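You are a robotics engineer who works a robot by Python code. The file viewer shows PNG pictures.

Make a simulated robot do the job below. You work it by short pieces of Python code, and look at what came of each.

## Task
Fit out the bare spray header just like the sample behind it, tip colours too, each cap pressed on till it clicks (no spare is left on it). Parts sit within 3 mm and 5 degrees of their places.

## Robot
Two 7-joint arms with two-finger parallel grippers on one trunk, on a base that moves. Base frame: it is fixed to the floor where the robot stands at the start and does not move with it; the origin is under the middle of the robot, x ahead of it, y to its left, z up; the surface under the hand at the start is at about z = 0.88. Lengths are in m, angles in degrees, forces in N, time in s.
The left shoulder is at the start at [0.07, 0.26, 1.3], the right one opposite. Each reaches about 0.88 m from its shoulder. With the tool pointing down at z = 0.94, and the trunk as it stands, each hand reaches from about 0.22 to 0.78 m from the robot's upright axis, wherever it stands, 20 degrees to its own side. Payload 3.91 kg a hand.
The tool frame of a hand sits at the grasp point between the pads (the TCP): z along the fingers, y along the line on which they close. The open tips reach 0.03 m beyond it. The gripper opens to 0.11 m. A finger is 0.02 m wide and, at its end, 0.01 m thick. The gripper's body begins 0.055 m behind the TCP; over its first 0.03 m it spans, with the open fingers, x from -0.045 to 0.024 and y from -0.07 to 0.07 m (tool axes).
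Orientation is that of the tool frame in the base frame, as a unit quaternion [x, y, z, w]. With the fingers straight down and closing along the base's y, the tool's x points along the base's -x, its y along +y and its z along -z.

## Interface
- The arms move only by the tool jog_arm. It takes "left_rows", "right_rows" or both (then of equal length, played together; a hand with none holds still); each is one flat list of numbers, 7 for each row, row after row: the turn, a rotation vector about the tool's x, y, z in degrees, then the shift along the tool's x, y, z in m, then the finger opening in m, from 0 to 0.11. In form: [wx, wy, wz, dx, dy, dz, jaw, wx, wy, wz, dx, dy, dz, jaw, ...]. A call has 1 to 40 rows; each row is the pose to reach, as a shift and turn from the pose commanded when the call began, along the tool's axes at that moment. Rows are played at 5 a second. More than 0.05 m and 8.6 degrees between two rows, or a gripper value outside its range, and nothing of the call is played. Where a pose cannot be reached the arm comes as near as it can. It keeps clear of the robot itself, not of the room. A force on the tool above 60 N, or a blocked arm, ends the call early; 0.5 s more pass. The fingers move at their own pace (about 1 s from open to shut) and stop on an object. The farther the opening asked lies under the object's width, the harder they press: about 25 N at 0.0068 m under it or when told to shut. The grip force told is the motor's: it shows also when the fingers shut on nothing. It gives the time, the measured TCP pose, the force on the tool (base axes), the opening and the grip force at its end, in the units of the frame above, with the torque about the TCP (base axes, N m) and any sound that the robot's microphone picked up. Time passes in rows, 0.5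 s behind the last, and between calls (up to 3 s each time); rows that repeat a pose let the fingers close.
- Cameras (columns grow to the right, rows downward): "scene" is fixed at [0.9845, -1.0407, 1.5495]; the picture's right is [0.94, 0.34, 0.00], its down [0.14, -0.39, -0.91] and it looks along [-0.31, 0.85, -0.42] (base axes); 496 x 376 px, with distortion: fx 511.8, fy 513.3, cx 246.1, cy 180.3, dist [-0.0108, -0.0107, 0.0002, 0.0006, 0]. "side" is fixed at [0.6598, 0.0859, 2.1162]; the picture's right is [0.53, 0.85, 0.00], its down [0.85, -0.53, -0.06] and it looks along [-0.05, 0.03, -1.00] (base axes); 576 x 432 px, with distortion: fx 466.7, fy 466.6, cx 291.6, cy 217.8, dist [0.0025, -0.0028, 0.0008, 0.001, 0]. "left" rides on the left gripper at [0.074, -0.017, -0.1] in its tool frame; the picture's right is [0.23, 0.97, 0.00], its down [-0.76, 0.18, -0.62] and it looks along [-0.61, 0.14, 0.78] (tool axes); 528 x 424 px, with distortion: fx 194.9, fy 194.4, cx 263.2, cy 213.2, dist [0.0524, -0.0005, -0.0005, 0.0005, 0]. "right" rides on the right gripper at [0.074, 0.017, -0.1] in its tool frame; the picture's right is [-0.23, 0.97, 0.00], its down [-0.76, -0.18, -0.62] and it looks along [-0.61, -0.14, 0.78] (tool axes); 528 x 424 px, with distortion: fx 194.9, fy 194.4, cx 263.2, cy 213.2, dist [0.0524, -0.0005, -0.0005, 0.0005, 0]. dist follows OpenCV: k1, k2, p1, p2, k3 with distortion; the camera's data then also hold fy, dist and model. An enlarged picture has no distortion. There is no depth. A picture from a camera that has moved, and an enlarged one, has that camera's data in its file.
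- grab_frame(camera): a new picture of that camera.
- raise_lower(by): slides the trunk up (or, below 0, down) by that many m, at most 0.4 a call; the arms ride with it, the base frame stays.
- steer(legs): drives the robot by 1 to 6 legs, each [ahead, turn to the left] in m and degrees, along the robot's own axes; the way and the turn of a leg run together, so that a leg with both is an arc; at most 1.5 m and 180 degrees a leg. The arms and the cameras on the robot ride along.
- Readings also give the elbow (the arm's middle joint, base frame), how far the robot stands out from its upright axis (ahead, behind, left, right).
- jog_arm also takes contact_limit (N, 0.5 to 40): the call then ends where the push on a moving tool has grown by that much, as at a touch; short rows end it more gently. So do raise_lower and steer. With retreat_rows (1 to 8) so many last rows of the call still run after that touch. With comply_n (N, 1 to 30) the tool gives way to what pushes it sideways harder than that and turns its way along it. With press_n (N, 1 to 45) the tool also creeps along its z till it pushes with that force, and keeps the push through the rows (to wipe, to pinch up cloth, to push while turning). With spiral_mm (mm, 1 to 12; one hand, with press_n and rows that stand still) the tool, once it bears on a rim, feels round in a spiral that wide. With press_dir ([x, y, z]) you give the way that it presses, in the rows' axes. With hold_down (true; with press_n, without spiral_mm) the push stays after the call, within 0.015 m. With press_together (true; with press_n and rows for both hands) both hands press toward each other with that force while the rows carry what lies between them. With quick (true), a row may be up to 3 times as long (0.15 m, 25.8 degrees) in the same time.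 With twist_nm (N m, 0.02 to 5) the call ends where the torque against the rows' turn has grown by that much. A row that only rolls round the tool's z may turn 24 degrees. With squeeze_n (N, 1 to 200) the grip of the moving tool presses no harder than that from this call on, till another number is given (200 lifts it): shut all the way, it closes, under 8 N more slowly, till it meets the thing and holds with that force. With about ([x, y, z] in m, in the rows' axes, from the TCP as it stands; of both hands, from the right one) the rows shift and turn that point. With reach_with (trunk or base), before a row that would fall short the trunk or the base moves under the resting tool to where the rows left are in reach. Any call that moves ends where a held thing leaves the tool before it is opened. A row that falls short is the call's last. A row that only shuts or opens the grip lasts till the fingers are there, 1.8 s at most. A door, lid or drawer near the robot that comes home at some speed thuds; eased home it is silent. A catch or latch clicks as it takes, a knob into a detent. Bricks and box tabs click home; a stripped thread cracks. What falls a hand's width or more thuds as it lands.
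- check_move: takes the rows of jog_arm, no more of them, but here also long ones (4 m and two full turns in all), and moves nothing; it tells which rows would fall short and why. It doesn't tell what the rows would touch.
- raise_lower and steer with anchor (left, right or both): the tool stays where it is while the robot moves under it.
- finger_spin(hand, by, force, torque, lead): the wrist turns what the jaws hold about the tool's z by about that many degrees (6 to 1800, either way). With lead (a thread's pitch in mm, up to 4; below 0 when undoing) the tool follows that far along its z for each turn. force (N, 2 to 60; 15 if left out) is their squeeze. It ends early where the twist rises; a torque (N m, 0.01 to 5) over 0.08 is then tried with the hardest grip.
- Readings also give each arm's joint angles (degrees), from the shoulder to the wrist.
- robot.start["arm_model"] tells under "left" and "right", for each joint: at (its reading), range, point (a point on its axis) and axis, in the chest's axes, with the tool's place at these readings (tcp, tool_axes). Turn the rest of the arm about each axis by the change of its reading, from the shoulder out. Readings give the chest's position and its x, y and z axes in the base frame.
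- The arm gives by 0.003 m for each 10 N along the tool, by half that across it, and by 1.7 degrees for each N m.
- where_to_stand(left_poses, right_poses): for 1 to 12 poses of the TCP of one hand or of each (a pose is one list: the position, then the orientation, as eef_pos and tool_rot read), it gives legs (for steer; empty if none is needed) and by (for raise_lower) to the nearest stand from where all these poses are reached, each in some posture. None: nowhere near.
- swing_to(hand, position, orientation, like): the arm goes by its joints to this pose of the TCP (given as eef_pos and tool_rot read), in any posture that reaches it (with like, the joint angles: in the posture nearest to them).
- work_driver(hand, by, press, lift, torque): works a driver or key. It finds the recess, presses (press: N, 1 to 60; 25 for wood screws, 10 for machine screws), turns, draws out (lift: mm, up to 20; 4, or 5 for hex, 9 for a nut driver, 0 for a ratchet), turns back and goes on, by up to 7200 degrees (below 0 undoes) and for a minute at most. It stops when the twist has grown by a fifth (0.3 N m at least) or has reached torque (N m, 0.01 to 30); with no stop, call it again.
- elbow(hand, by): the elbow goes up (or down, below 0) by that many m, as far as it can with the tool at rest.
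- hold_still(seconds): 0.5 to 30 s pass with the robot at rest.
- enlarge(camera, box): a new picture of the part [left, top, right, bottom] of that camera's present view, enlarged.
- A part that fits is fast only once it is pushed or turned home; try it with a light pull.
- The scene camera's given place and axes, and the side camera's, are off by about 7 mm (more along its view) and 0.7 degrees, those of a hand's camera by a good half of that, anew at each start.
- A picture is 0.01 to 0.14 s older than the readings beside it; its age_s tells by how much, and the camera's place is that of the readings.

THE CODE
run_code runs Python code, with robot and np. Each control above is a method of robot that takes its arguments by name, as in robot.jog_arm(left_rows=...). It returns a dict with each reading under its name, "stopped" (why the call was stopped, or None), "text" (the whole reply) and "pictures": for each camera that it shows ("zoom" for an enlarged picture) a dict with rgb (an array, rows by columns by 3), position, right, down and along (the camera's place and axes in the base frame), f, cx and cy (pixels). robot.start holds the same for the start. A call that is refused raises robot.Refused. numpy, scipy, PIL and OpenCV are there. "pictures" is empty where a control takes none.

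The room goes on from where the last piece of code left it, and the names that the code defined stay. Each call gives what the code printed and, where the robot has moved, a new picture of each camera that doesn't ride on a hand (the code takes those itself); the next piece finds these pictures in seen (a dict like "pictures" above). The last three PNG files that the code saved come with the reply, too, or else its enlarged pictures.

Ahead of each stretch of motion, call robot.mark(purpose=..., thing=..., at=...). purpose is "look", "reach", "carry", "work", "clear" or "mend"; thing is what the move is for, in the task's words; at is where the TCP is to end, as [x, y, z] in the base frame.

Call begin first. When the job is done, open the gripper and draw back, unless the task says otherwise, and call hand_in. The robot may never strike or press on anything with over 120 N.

Request:
begin()

```text
The code runs in /workdir/runs/start0.
t: 0.0
left_eef_pos: [0.4613, 0.406, 1.1739]
left_tool_rot: [0.0, 1.0, 0.0, 0.0]
left_wrist_force: [0.1, 0.3, 0.1]
left_ft_torque: [-0.04, 0.04, -0.01]
left_gripper_width: 0.11
left_grasp_force: 0.1
left_joint angles: [-32.5, 139.0, 24.4, 114.1, -55.6, 28.4, 147.5]
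left_elbow: [0.2522, 0.4987, 1.5317]
right_eef_pos: [0.4954, -0.0758, 1.2573]
right_tool_rot: [-0.002, 1.0, 0.0, -0.001]
right_wrist_force: [0.7, 0.6, 0.3]
right_ft_torque: [0.03, 0.01, 0.01]
right_gripper_width: 0.1099
right_grasp_force: 0.0
right_joint angles: [125.3, 9.6, -100.7, 93.5, -83.6, 34.5, 172.5]
right_elbow: [0.3807, -0.292, 1.5108]
trunk travel left (down, up): [-0.81, 0.13]
robot x, y, heading: [0.0018, 0.0013, 0.0]
stands out: [0.542, 0.284, 0.582, 0.355]
chest position: [0.001, -0.0005, 1.3009]
chest axes: [[1.0, 0.0, -0.0002], [0.0, 1.0, -0.0001], [0.0002, 0.0001, 1.0]]
at 0 s; pictures: scene, side
```

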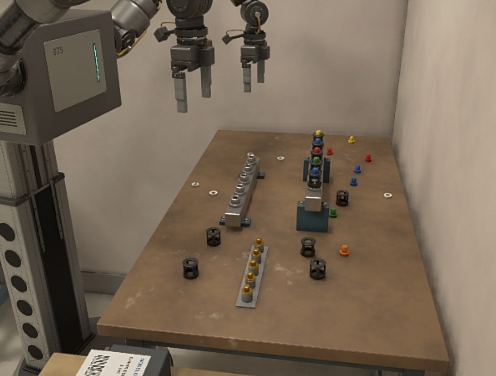

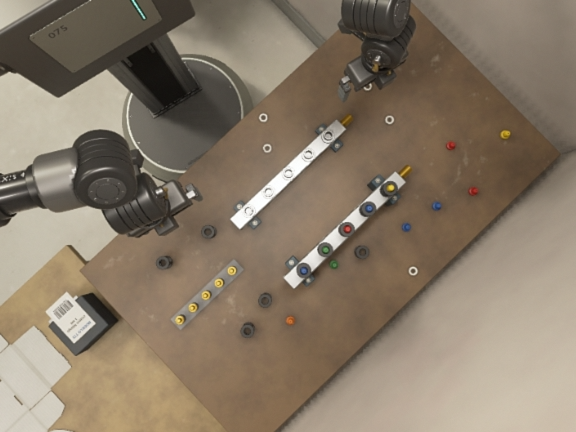

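```python
import numpy as np, cv2
from PIL import Image
print(robot.start.keys())
for k,v in robot.start['pictures'].items():
    print(k,{a:b for a,b in v.items() if a!='rgb'})
def save(p,name):
    Image.fromarray(np.asarray(p['rgb']).astype(np.uint8)).save(name)
def enl(cam,box,name=None):
    r=robot.enlarge(camera=cam,box=box)
    p=r['pictures']['zoom']
    if name: save(p,name)
    return p
z1=enl('scene',[270,115,400,235],'a.png')
z2=enl('scene',[175,135,305,255],'b.png')
z3=enl('scene',[175,215,365,320],'c.png')
print({a:b for a,b in z1.items() if a!='rgb'}, z1['rgb'].shape)
```

```text
dict_keys(['stopped', 'text', 't', 'left_eef_pos', 'left_tool_rot', 'left_wrist_force', 'left_ft_torque', 'left_gripper_width', 'left_grasp_force', 'left_joint angles', 'left_elbow', 'right_eef_pos', 'right_tool_rot', 'right_wrist_force', 'right_ft_torque', 'right_gripper_width', 'right_grasp_force', 'right_joint angles', 'right_elbow', 'trunk travel left (down, up)', 'robot x, y, heading', 'stands out', 'chest position', 'chest axes', 'pictures', 'arm_model'])
scene {'position': array([ 0.9845, -1.0407,  1.5495]), 'right': array([0.9391, 0.3436, 0.    ]), 'down': array([ 0.1444, -0.3947, -0.9074]), 'along': array([-0.3118,  0.8521, -0.4203]), 'f': 511.8, 'cx': 246.1, 'cy': 180.3, 'fy': 513.3, 'dist': array([-0.0108, -0.0107,  0.0002,  0.0006,  0.    ]), 'model': 'radial', 'age_s': 0.11}
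right {'position': array([ 0.4209, -0.057 ,  1.3582]), 'right': array([2.262e-01, 9.741e-01, 4.000e-04]), 'down': array([ 0.7624, -0.1772,  0.6224]), 'along': array([ 0.6063, -0.1405, -0.7827]), 'f': 194.9, 'cx': 263.2, 'cy': 213.2, 'fy': 194.4, 'dist': array([ 0.0524, -0.0005, -0.0005,  0.0005,  0.    ]), 'model': 'radial', 'age_s': 0.043}
left {'position': array([0.3886, 0.388 , 1.273 ]), 'right': array([-2.260e-01,  9.741e-01,  3.000e-04]), 'down': array([0.7616, 0.1764, 0.6237]), 'along': array([ 0.6075,  0.1412, -0.7818]), 'f': 194.9, 'cx': 263.2, 'cy': 213.2, 'fy': 194.4, 'dist': array([ 0.0524, -0.0005, -0.0005,  0.0005,  0.    ]), 'model': 'radial', 'age_s': 0.038}
side {'position': array([0.6598, 0.0859, 2.1162]), 'right': array([0.5321, 0.8467, 0.    ]), 'down': array([ 0.8452, -0.5312, -0.0583]), 'along': array([-0.0494,  0.031 , -0.9983]), 'f': 466.7, 'cx': 291.6, 'cy': 217.8, 'fy': 466.6, 'dist': array([ 0.0025, -0.0028,  0.0008,  0.001 ,  0.    ]), 'model': 'radial', 'age_s': 0.085}
{'position': array([ 0.9845, -1.0407,  1.5495]), 'right': array([0.9391, 0.3436, 0.    ]), 'down': array([ 0.1444, -0.3947, -0.9074]), 'along': array([-0.3118,  0.8521, -0.4203]), 'f': 1603.7, 'cx': -30.9, 'cy': 204.1, 'age_s': 0.11} (375, 496, 3)
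at 0 s; pictures: a.png, b.png, c.png
```

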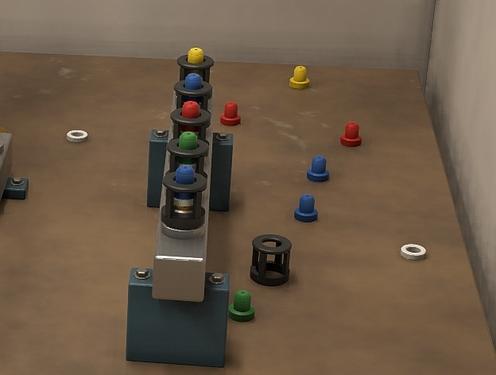

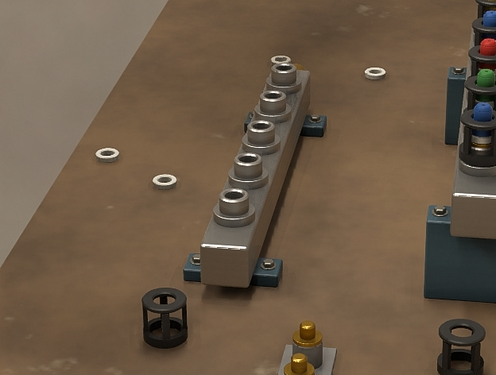

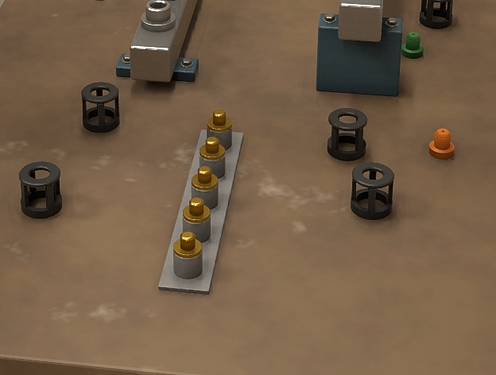

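```python
def up(p,name,s=2):
    im=Image.fromarray(np.asarray(p['rgb']).astype(np.uint8))
    im.resize((im.width*s,im.height*s),Image.LANCZOS).save(name)
z1=enl('scene',[295,160,335,200]);up(z1,'a.png')
z2=enl('scene',[228,262,278,312]);up(z2,'b.png')
z3=enl('scene',[215,175,265,225]);up(z3,'c.png')
print({a:b for a,b in z1.items() if a!='rgb'}, z1['rgb'].shape)
```

```text
{'position': array([ 0.9845, -1.0407,  1.5495]), 'right': array([0.9391, 0.3436, 0.    ]), 'down': array([ 0.1444, -0.3947, -0.9074]), 'along': array([-0.3118,  0.8521, -0.4203]), 'f': 4811.3, 'cx': -399.8, 'cy': 190.3, 'age_s': 0.11} (375, 496, 3)
at 0 s; pictures: a.png, b.png, c.png
```

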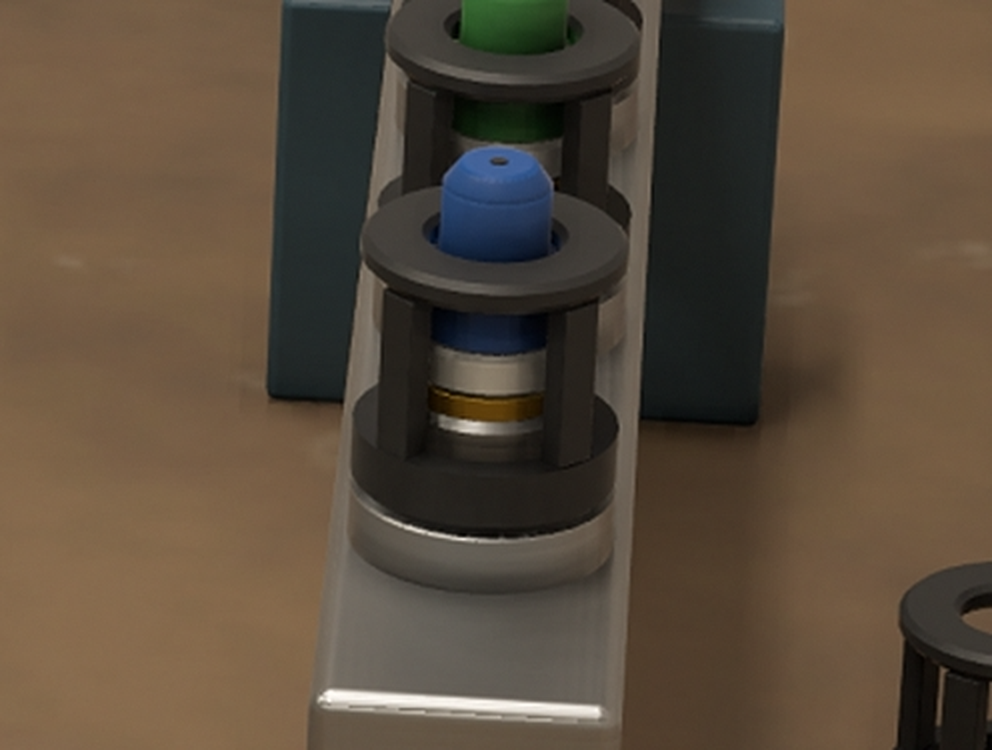

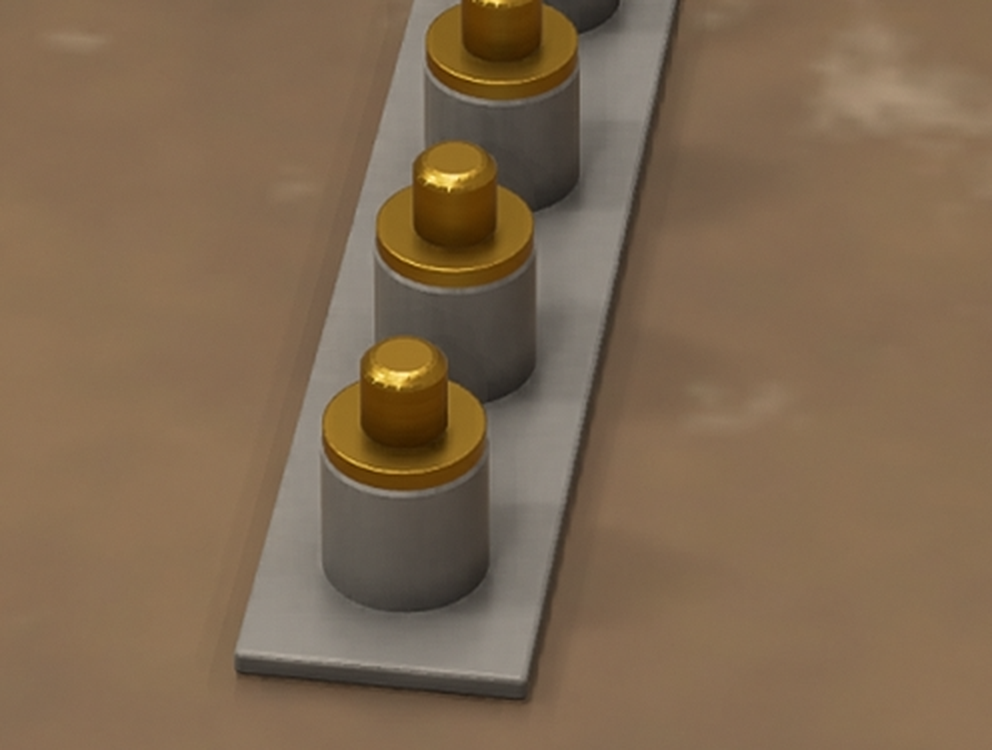

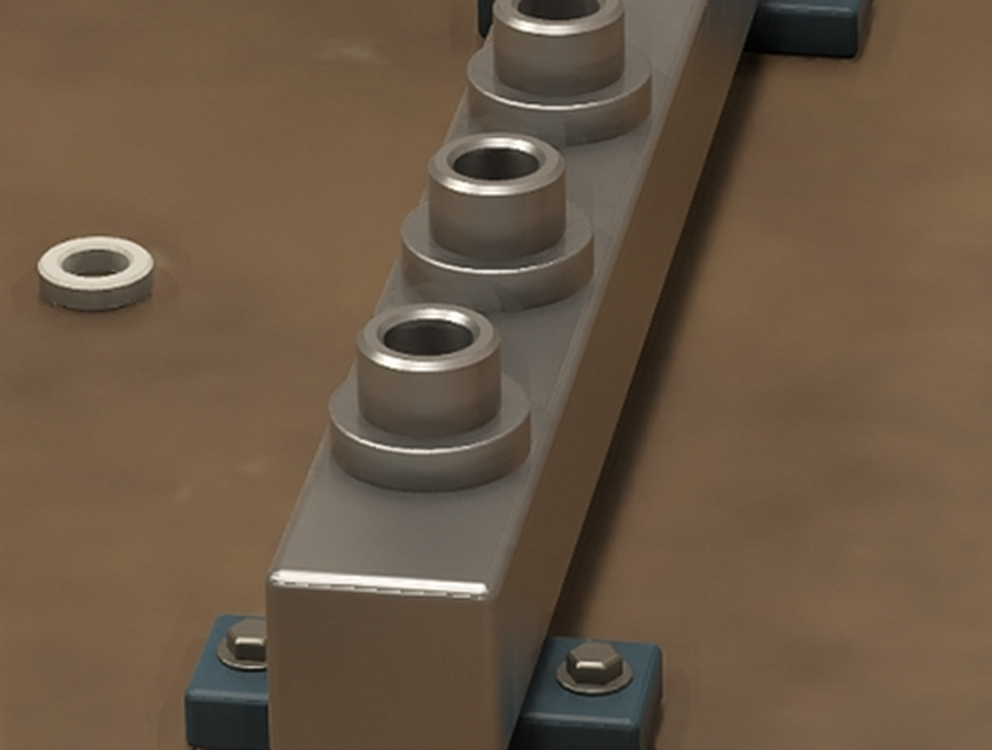

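```python
pl=robot.grab_frame(camera='left')['pictures']['left'];up(pl,'a.png')
pr=robot.grab_frame(camera='right')['pictures']['right'];up(pr,'b.png')
z=enl('side',[140,60,540,360]);up(z,'c.png')
```

```text
at 0 s; pictures: a.png, b.png, c.png
```

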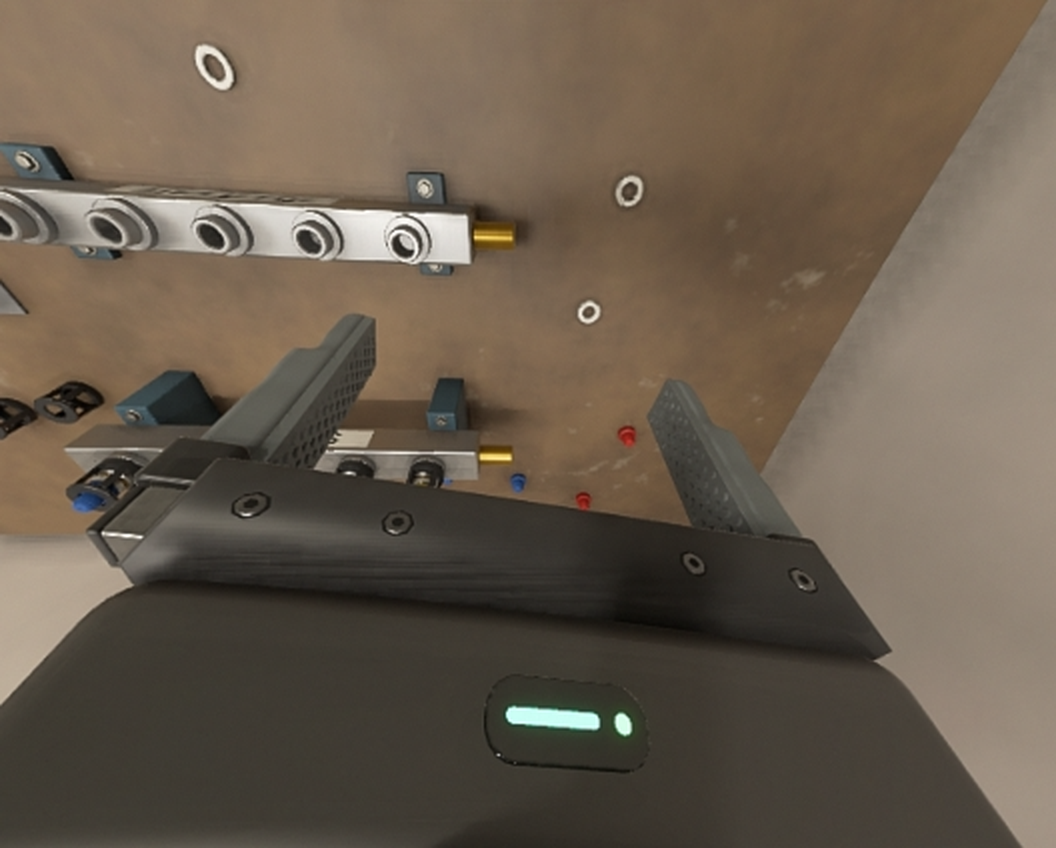

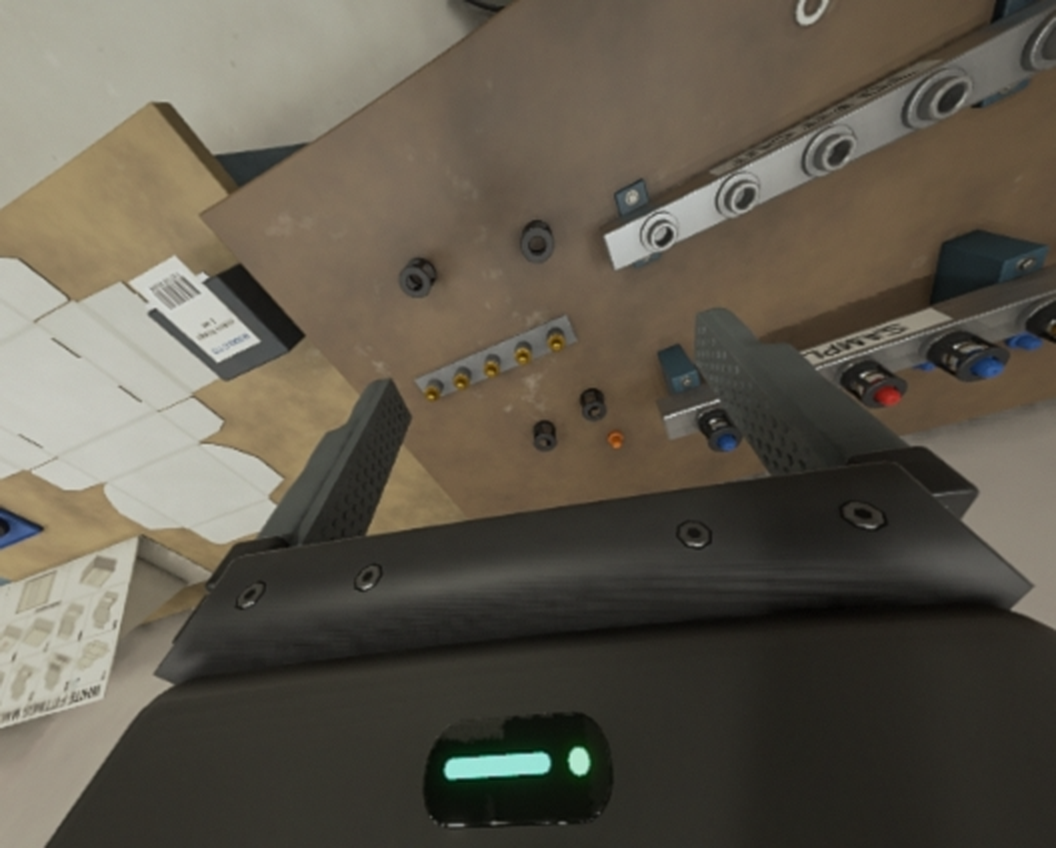

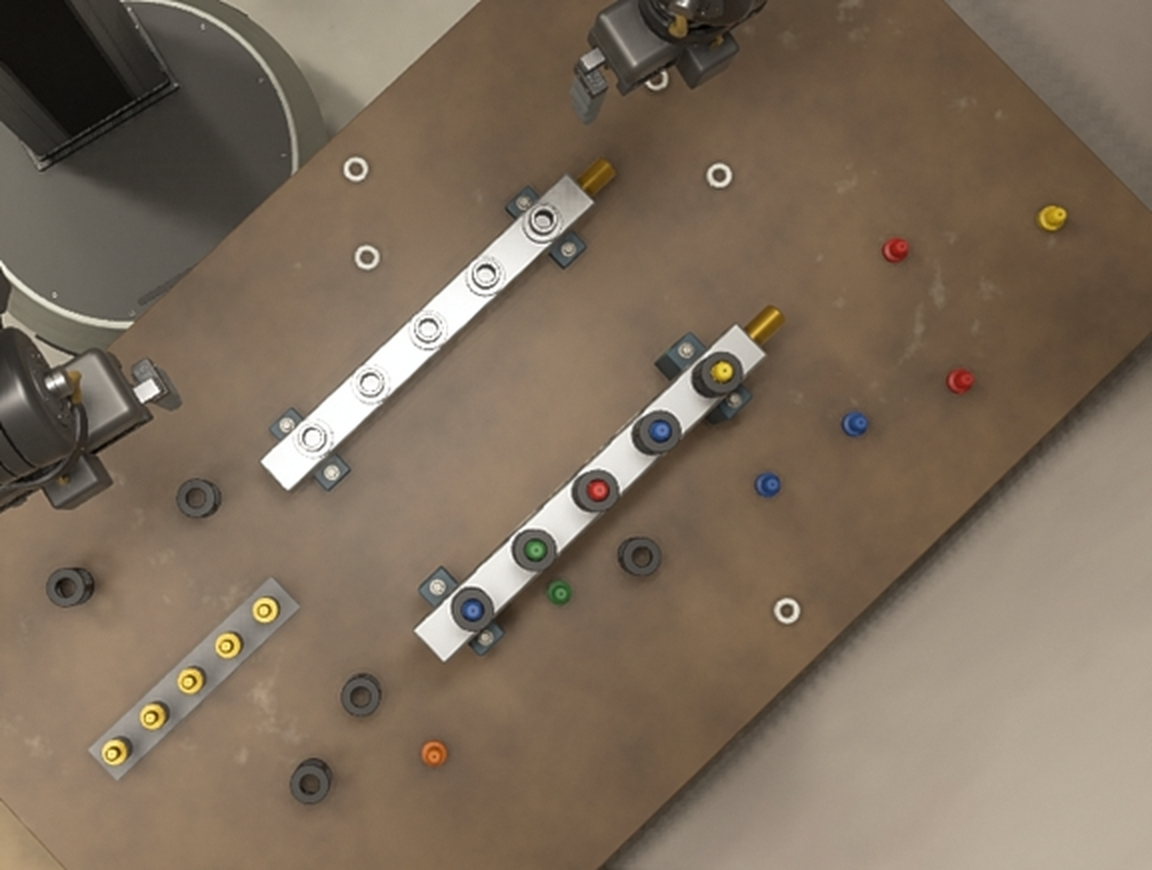

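```python
z1=enl('scene',[295,125,340,175]);up(z1,'a.png')
z2=enl('right',[385,140,528,215]);up(z2,'b.png')
z3=enl('left',[140,195,260,265]);up(z3,'c.png')
print({a:b for a,b in z2.items() if a!='rgb'}, z2['rgb'].shape)
print(robot.start['arm_model'])
```

```text
{'position': array([ 0.4209, -0.057 ,  1.3582]), 'right': array([2.262e-01, 9.741e-01, 4.000e-04]), 'down': array([ 0.7624, -0.1772,  0.6224]), 'along': array([ 0.6063, -0.1405, -0.7827]), 'f': 817.3, 'cx': -496.9, 'cy': 358.2, 'age_s': 0.043} (425, 528, 3)
{'left': {'at': [-32.47, 138.96, 24.41, 114.07, -55.62, 28.36, 147.53], 'range': [[-66.0, 170.0], [-23.0, 147.0], [-147.0, 147.0], [2.0, 144.0], [-84.0, 84.0], [-115.0, 115.0], [-172.0, 172.0]], 'point': [[0.0698, 0.1876, 0.0001], [0.0698, 0.26, 0.0001], [0.1157, 0.3345, 0.0724], [0.2513, 0.4987, 0.2329], [0.4297, 0.3852, 0.1323], [0.4608, 0.405, 0.0641], [0.4608, 0.405, 0.0091]], 'axis': [[0.0, -1.0, -0.0001], [0.8437, 0.0001, -0.5368], [-0.4049, -0.6565, -0.6365], [0.0277, 0.687, -0.7262], [-0.7424, -0.4723, -0.4751], [-0.5368, 0.8437, 0.0001], [-0.0001, -0.0002, 1.0]], 'slides': [False, False, False, False, False, False, False], 'tcp': [0.4608, 0.405, -0.1259], 'tool_axes': [[-1.0, 0.0, -0.0001], [0.0, 1.0, 0.0002], [0.0001, 0.0002, -1.0]]}, 'right': {'at': [125.32, 9.57, -100.66, 93.46, -83.65, 34.51, 172.46], 'range': [[-66.0, 170.0], [-23.0, 147.0], [-147.0, 147.0], [2.0, 144.0], [-84.0, 84.0], [-115.0, 115.0], [-172.0, 172.0]], 'point': [[0.0698, -0.188, 0.0001], [0.0698, -0.2603, 0.0], [0.1611, -0.2792, 0.0648], [0.3816, -0.2933, 0.2141], [0.4514, -0.0698, 0.2106], [0.4949, -0.0754, 0.1467], [0.4949, -0.0754, 0.0917]], 'axis': [[0.0, -1.0, -0.0001], [0.5783, 0.0001, -0.8158], [0.8045, -0.1664, 0.5702], [-0.5432, 0.1823, 0.8196], [0.8175, -0.1076, 0.5658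], [0.1301, 0.9915, 0.0007], [-0.0009, 0.0008, -1.0]], 'slides': [False, False, False, False, False, False, False], 'tcp': [0.4947, -0.0753, -0.0433], 'tool_axes': [[-1.0, -0.0011, 0.0009], [-0.0011, 1.0, 0.0008], [-0.0009, 0.0008, -1.0]]}}
at 0 s; pictures: a.png, b.png, c.png
```

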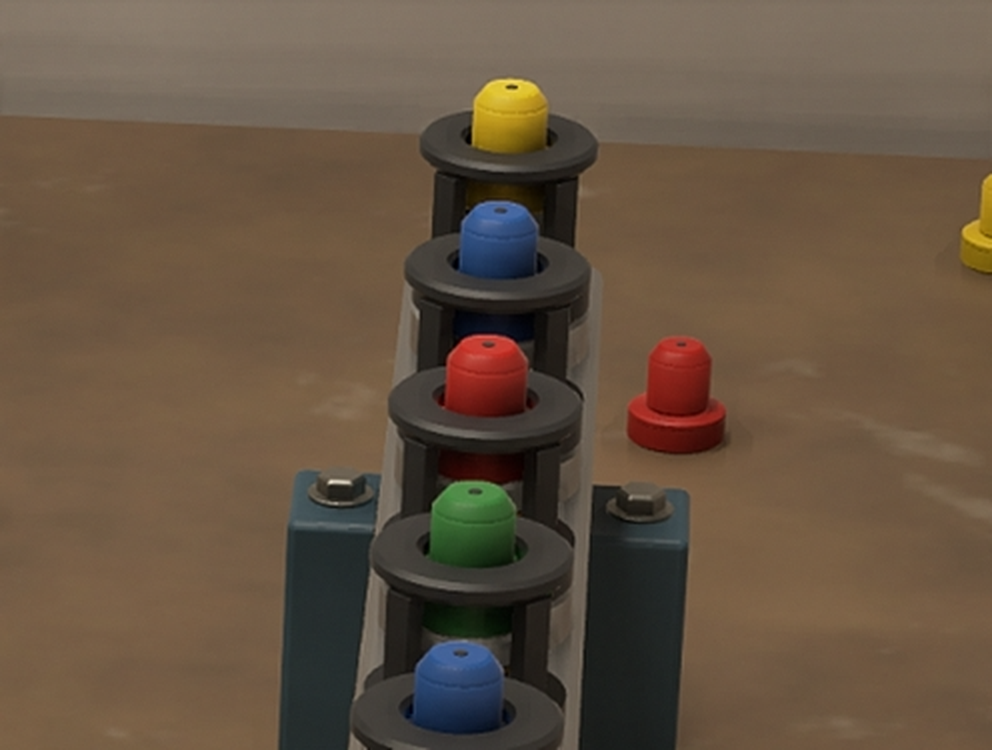

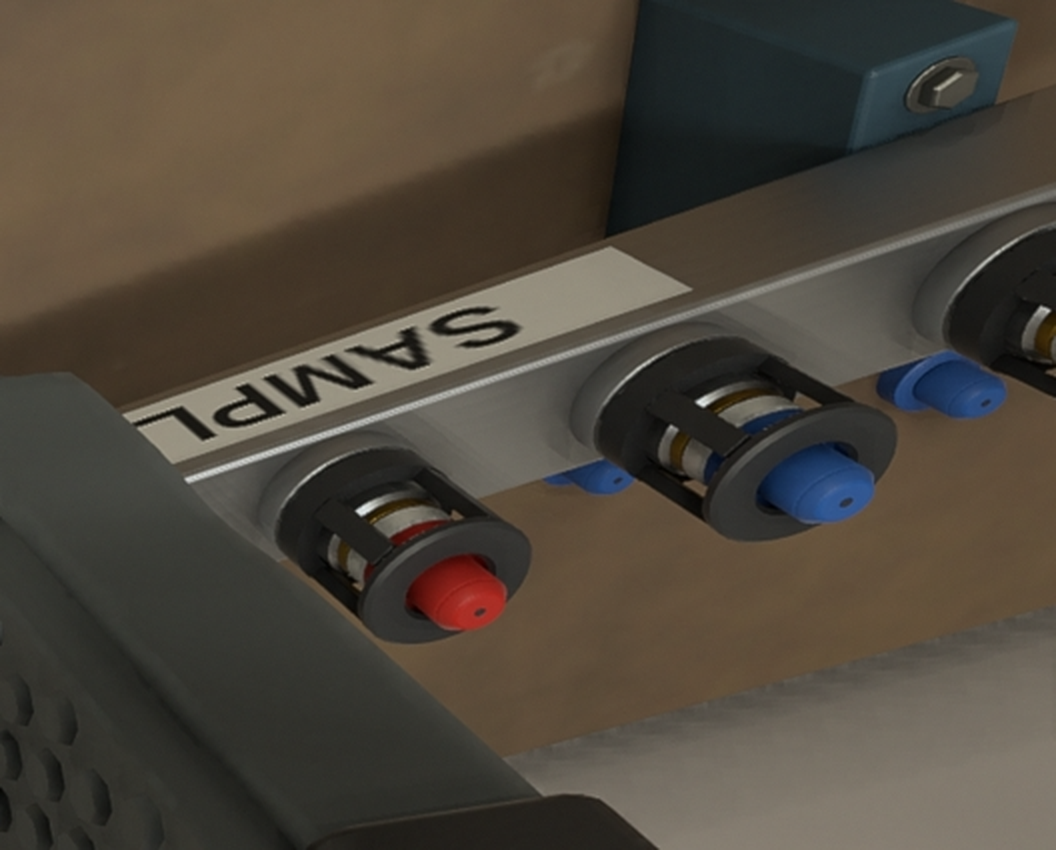

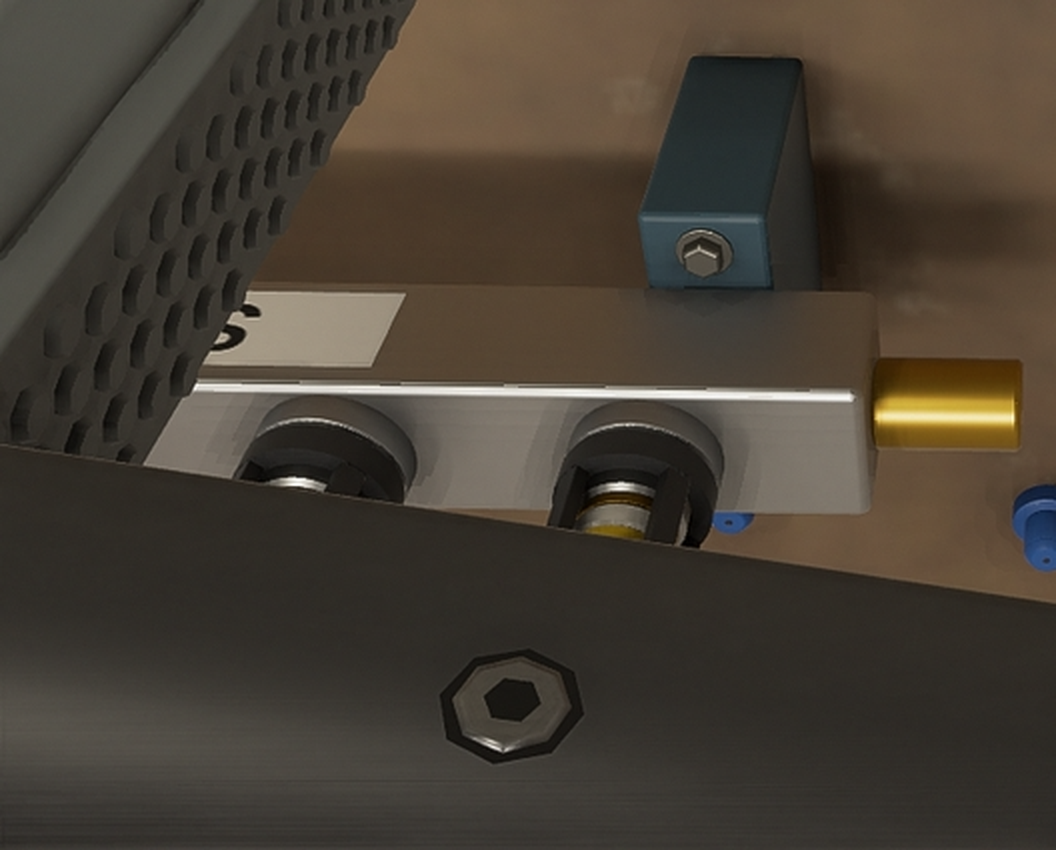

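```python
import pickle, time
from scipy.spatial.transform import Rotation as Rot
def camR(p): return np.array([p['right'],p['down'],p['along']]).T  # columns
def mosaic(cam,region,zoom=6):
    base=robot.grab_frame(camera=cam)['pictures'][cam]
    H,W=base['rgb'].shape[:2]
    tw,th=W/zoom,H/zoom
    l,t,r,b=region
    nx=int(np.ceil((r-l)/(tw*0.85)));ny=int(np.ceil((b-t)/(th*0.85)))
    tiles=[]
    for j in range(ny):
        for i in range(nx):
            x0=l+(r-l-tw)*i/max(nx-1,1);y0=t+(b-t-th)*j/max(ny-1,1)
            box=[int(round(x0)),int(round(y0)),int(round(x0))+int(tw),int(round(y0))+int(th)]
            tiles.append(robot.enlarge(camera=cam,box=box)['pictures']['zoom'])
    F=base['f']*zoom
    xs=[];ys=[]
    for z in tiles:
        h,w=z['rgb'].shape[:2]
        xs+=[(0-z['cx'])/z['f'],(w-1-z['cx'])/z['f']];ys+=[(0-z['cy'])/z['f'],(h-1-z['cy'])/z['f']]
    cx=-min(xs)*F;cy=-min(ys)*F
    Wm=int((max(xs)-min(xs))*F)+1;Hm=int((max(ys)-min(ys))*F)+1
    acc=np.zeros((Hm,Wm,3),np.float32);ws=np.zeros((Hm,Wm),np.float32)
    for z in tiles:
        h,w=z['rgb'].shape[:2];s=F/z['f']
        M=np.array([[s,0,cx-s*z['cx']],[0,s,cy-s*z['cy']]])
        wt=np.minimum.outer(np.minimum(np.arange(h),np.arange(h)[::-1]),np.minimum(np.arange(w),np.arange(w)[::-1])).astype(np.float32)
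        wi=cv2.warpAffine(wt,M,(Wm,Hm))
        acc+=cv2.warpAffine(z['rgb'].astype(np.float32),M,(Wm,Hm),flags=cv2.INTER_CUBIC,borderMode=cv2.BORDER_REPLICATE)*wi[...,None];ws+=wi
    out=np.clip(acc/np.maximum(ws,1e-6)[...,None],0,255).astype(np.uint8)
    d={k:tiles[0][k] for k in ('position','right','down','along')}
    d.update(rgb=out,f=F,cx=cx,cy=cy,cam=cam)
    return d
t0=time.time()
M={}
M['side']=mosaic('side',[150,75,520,345])
M['scene']=mosaic('scene',[175,120,400,315])
M['left']=mosaic('left',[0,10,360,270])
M['right']=mosaic('right',[170,0,528,240])
print(time.time()-t0,{k:v['rgb'].shape for k,v in M.items()})
pickle.dump(M,open('M0.pkl','wb'))
save(M['side'],'a.png');save(M['scene'],'b.png');save(M['right'],'c.png')
```

```text
65.99033331871033 {'side': (1624, 2219, 3), 'scene': (1163, 1345, 3), 'left': (1512, 2060, 3), 'right': (1371, 2045, 3)}
at 0 s; pictures: b.png
```

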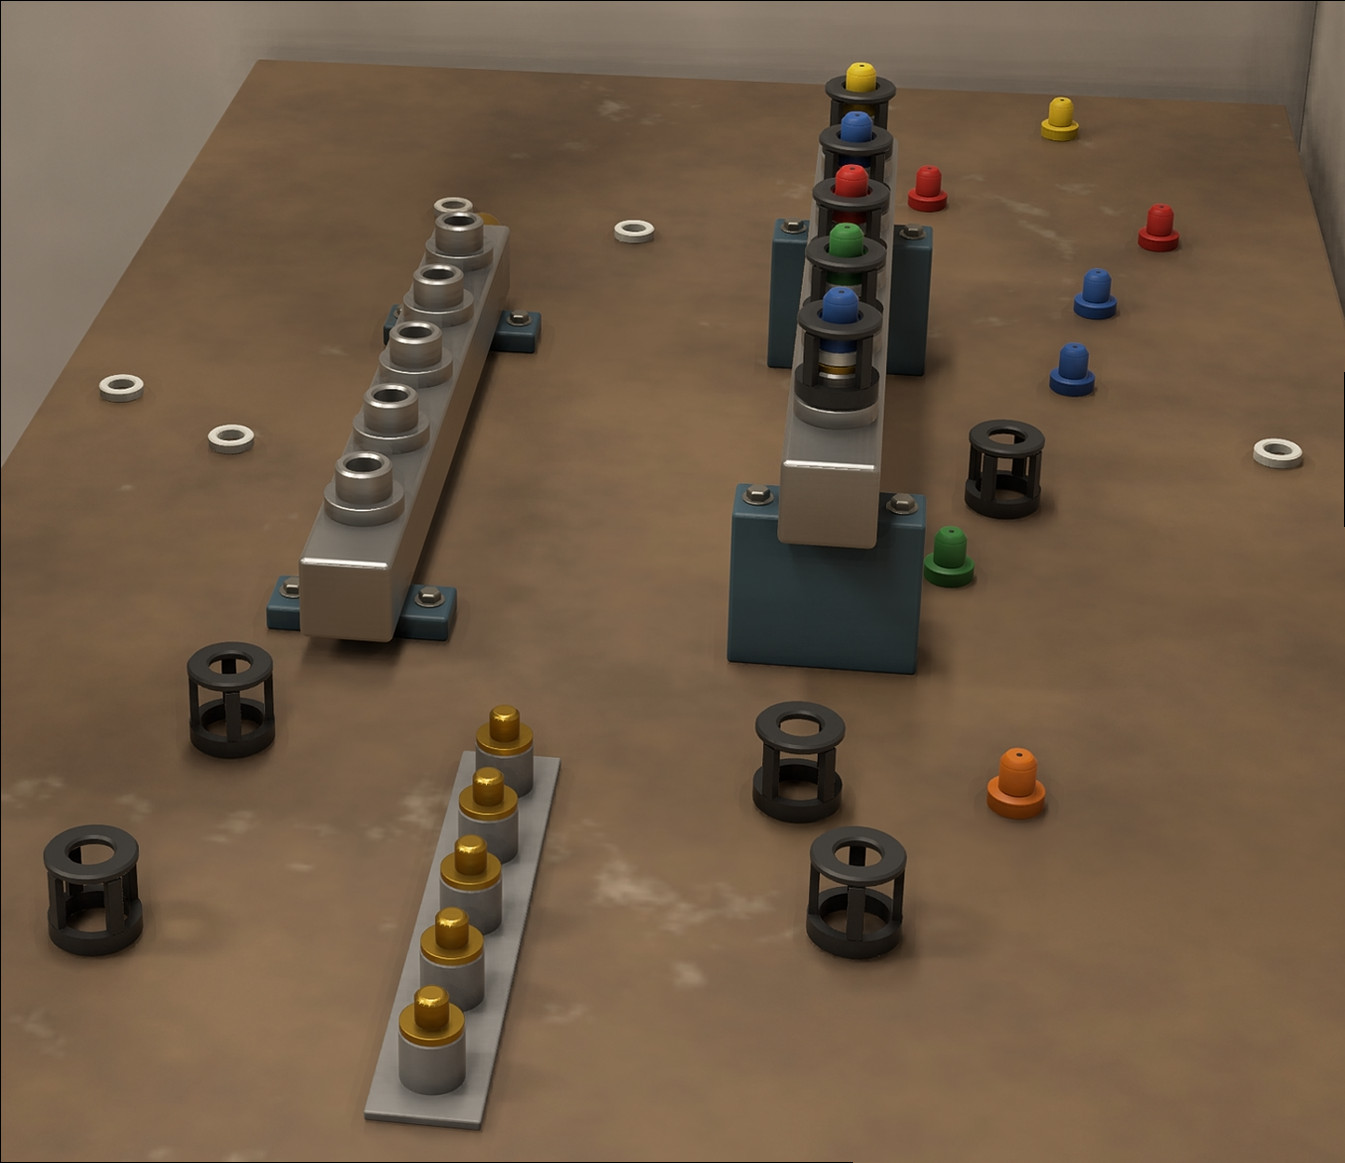

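View /workdir/runs/start0/a.png

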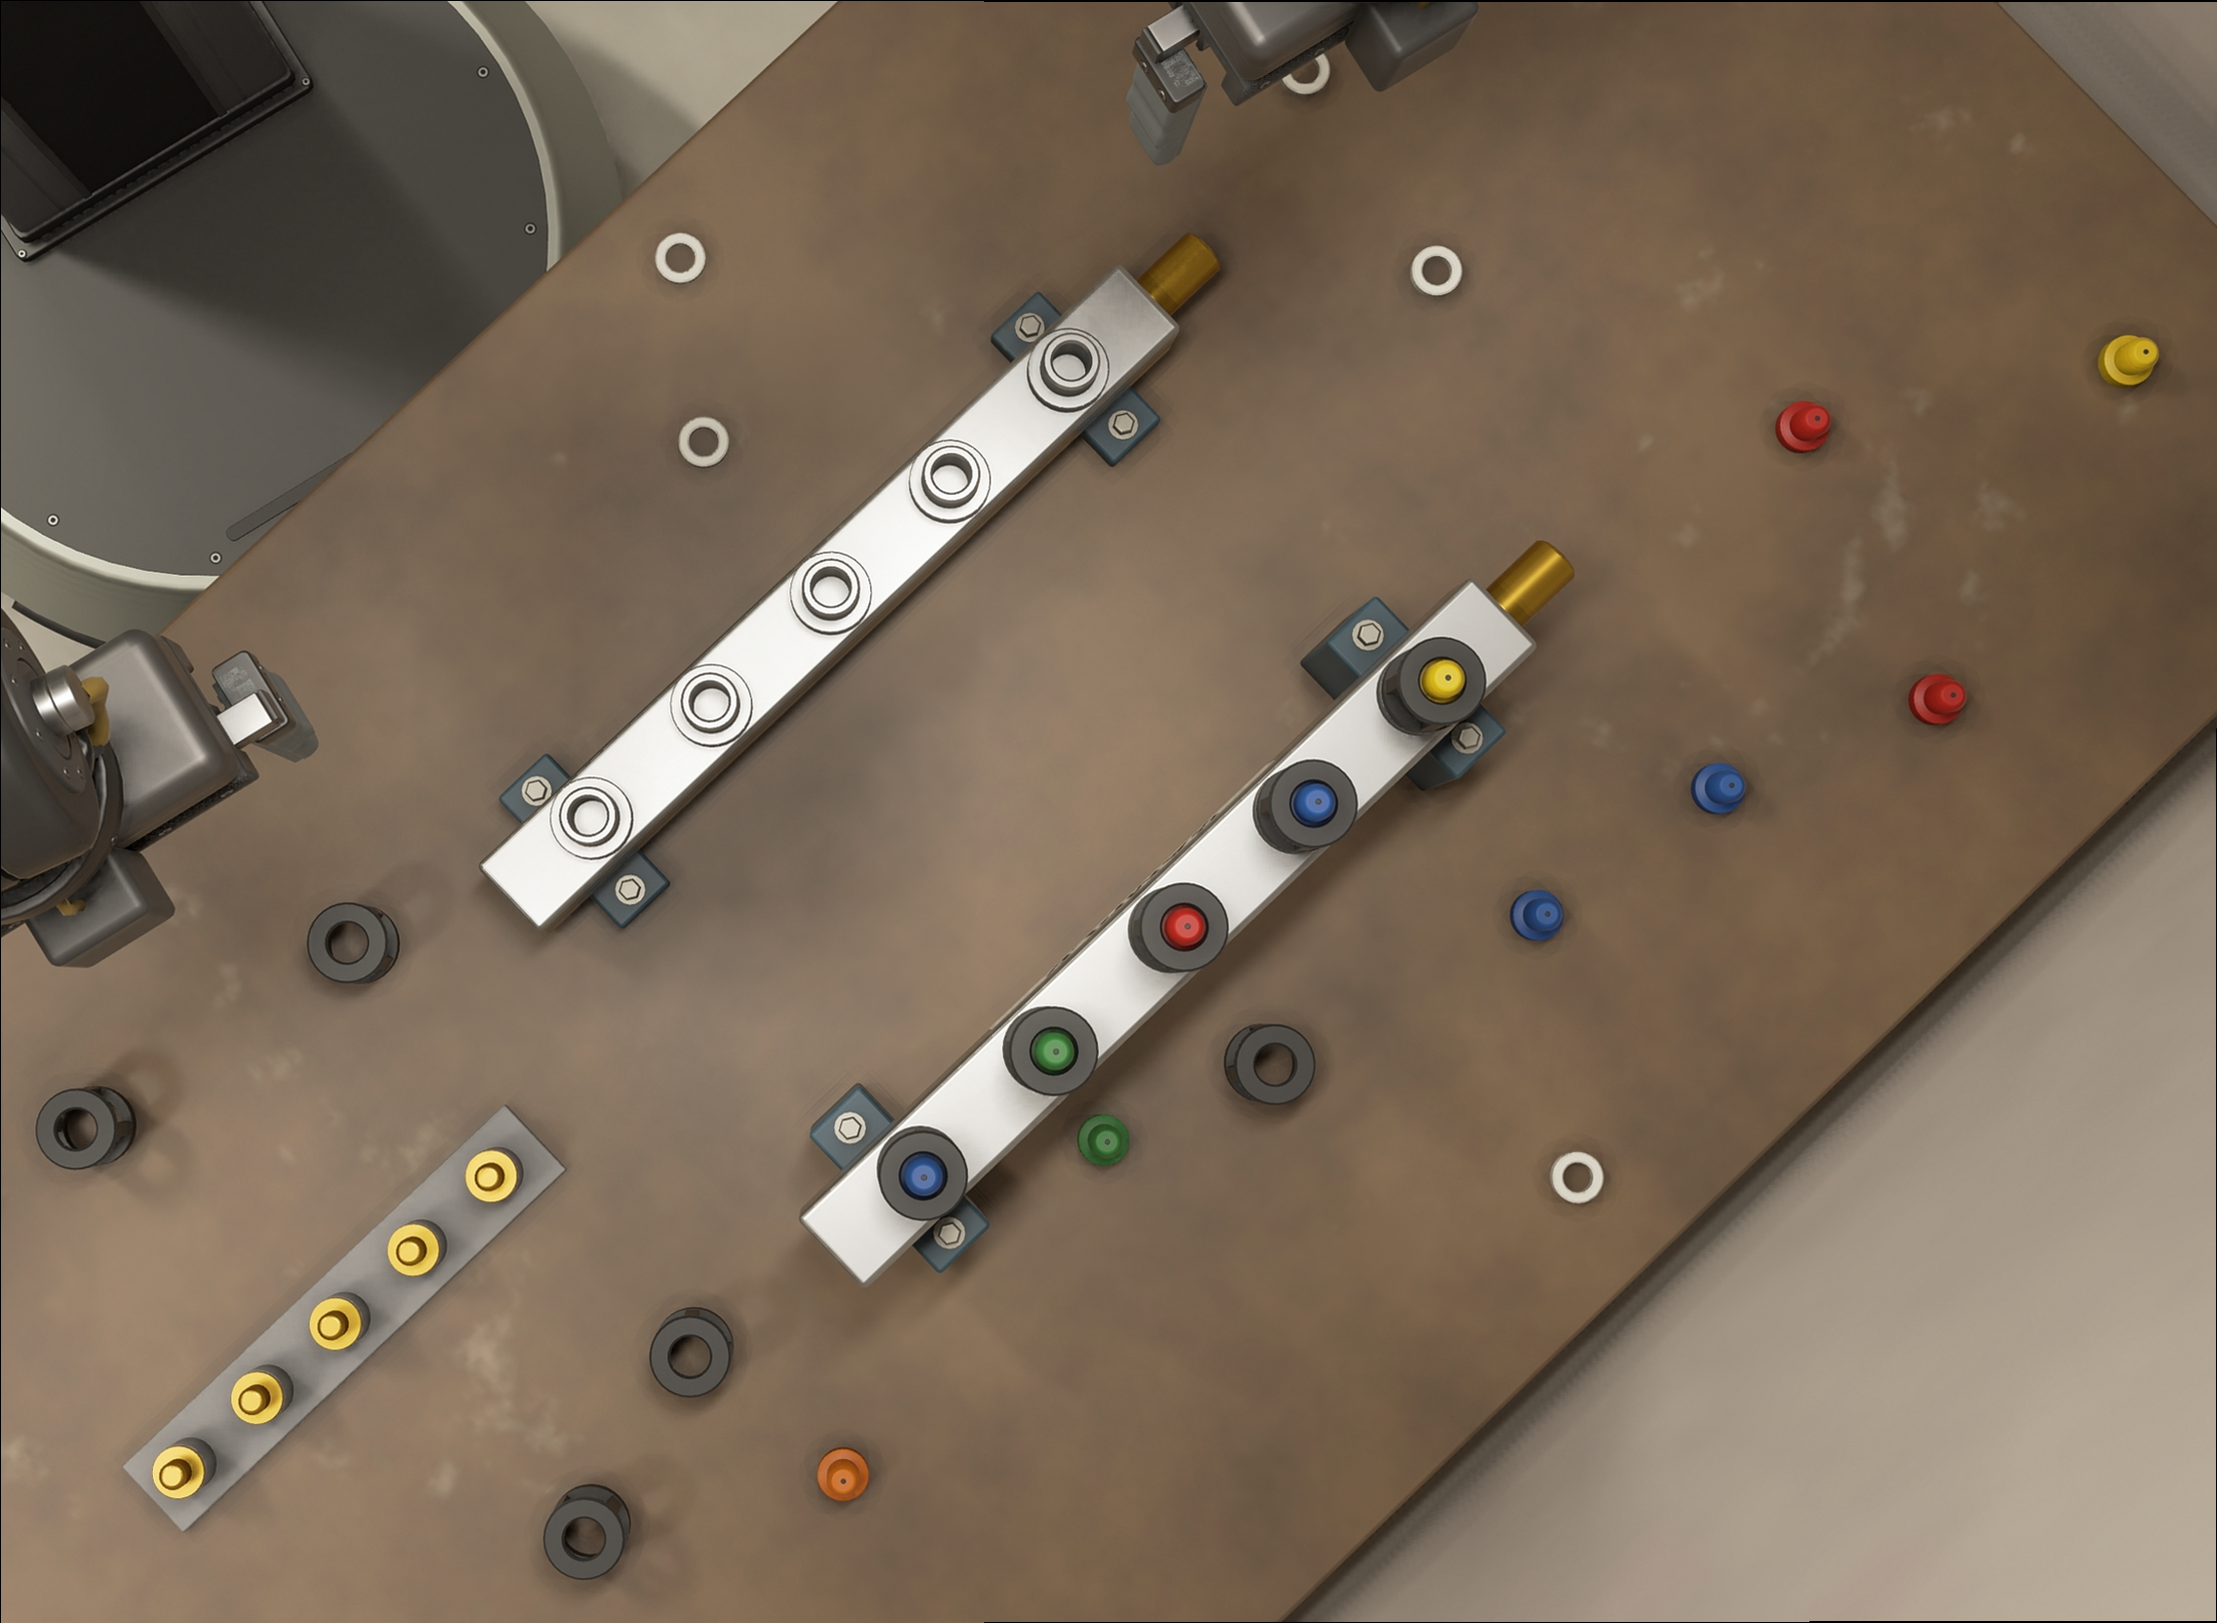

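View /workdir/runs/start0/c.png

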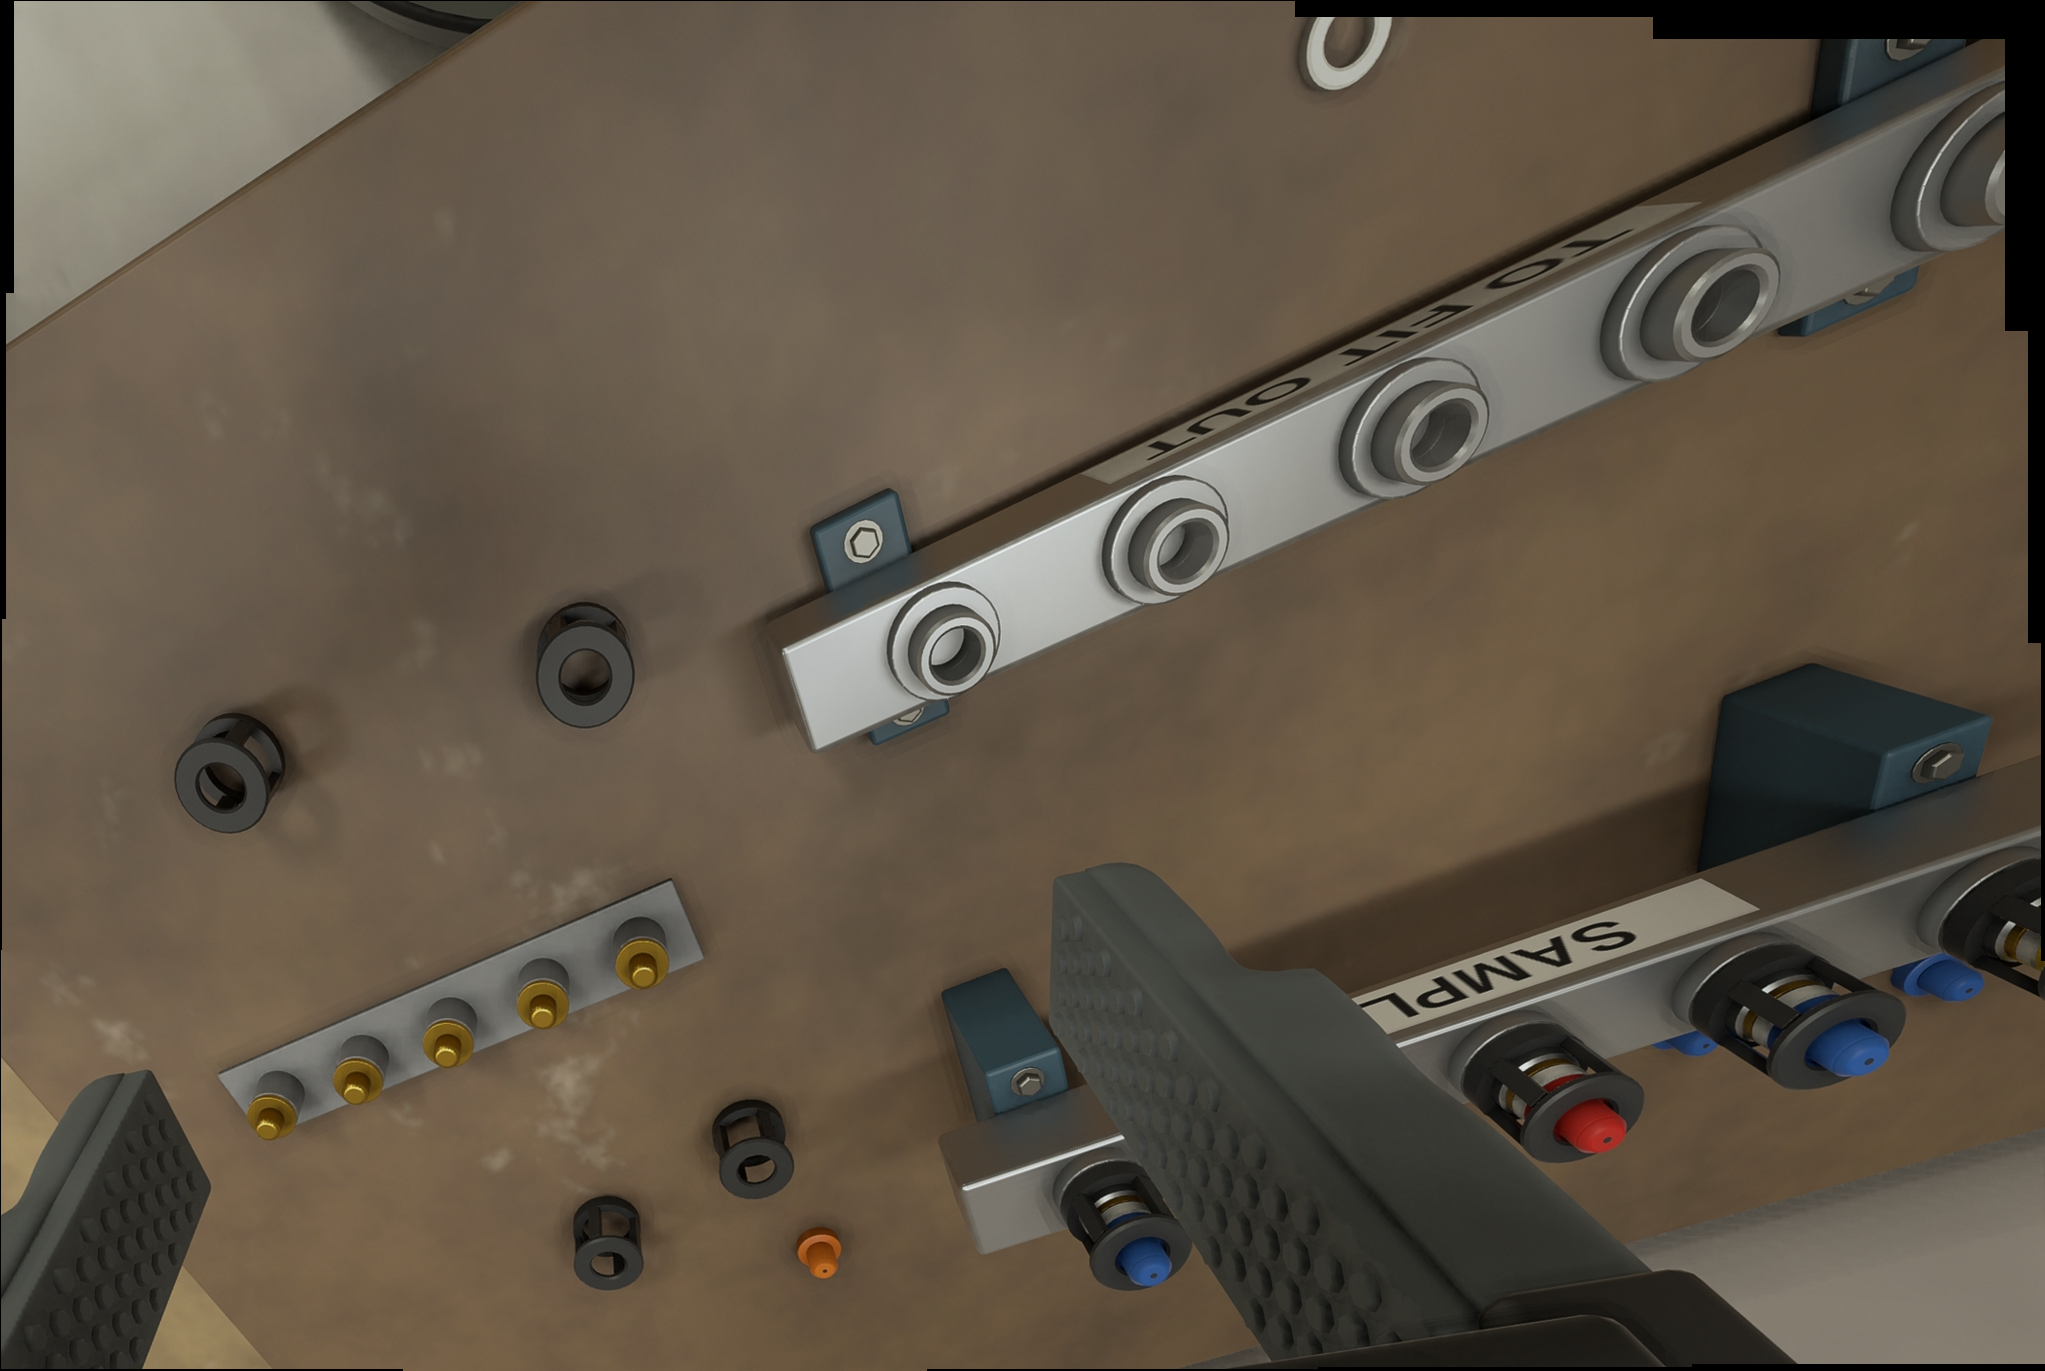

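```python
save(M['left'],'left0.png')
```

```text
at 0 s; pictures: none, as the robot has not moved
```

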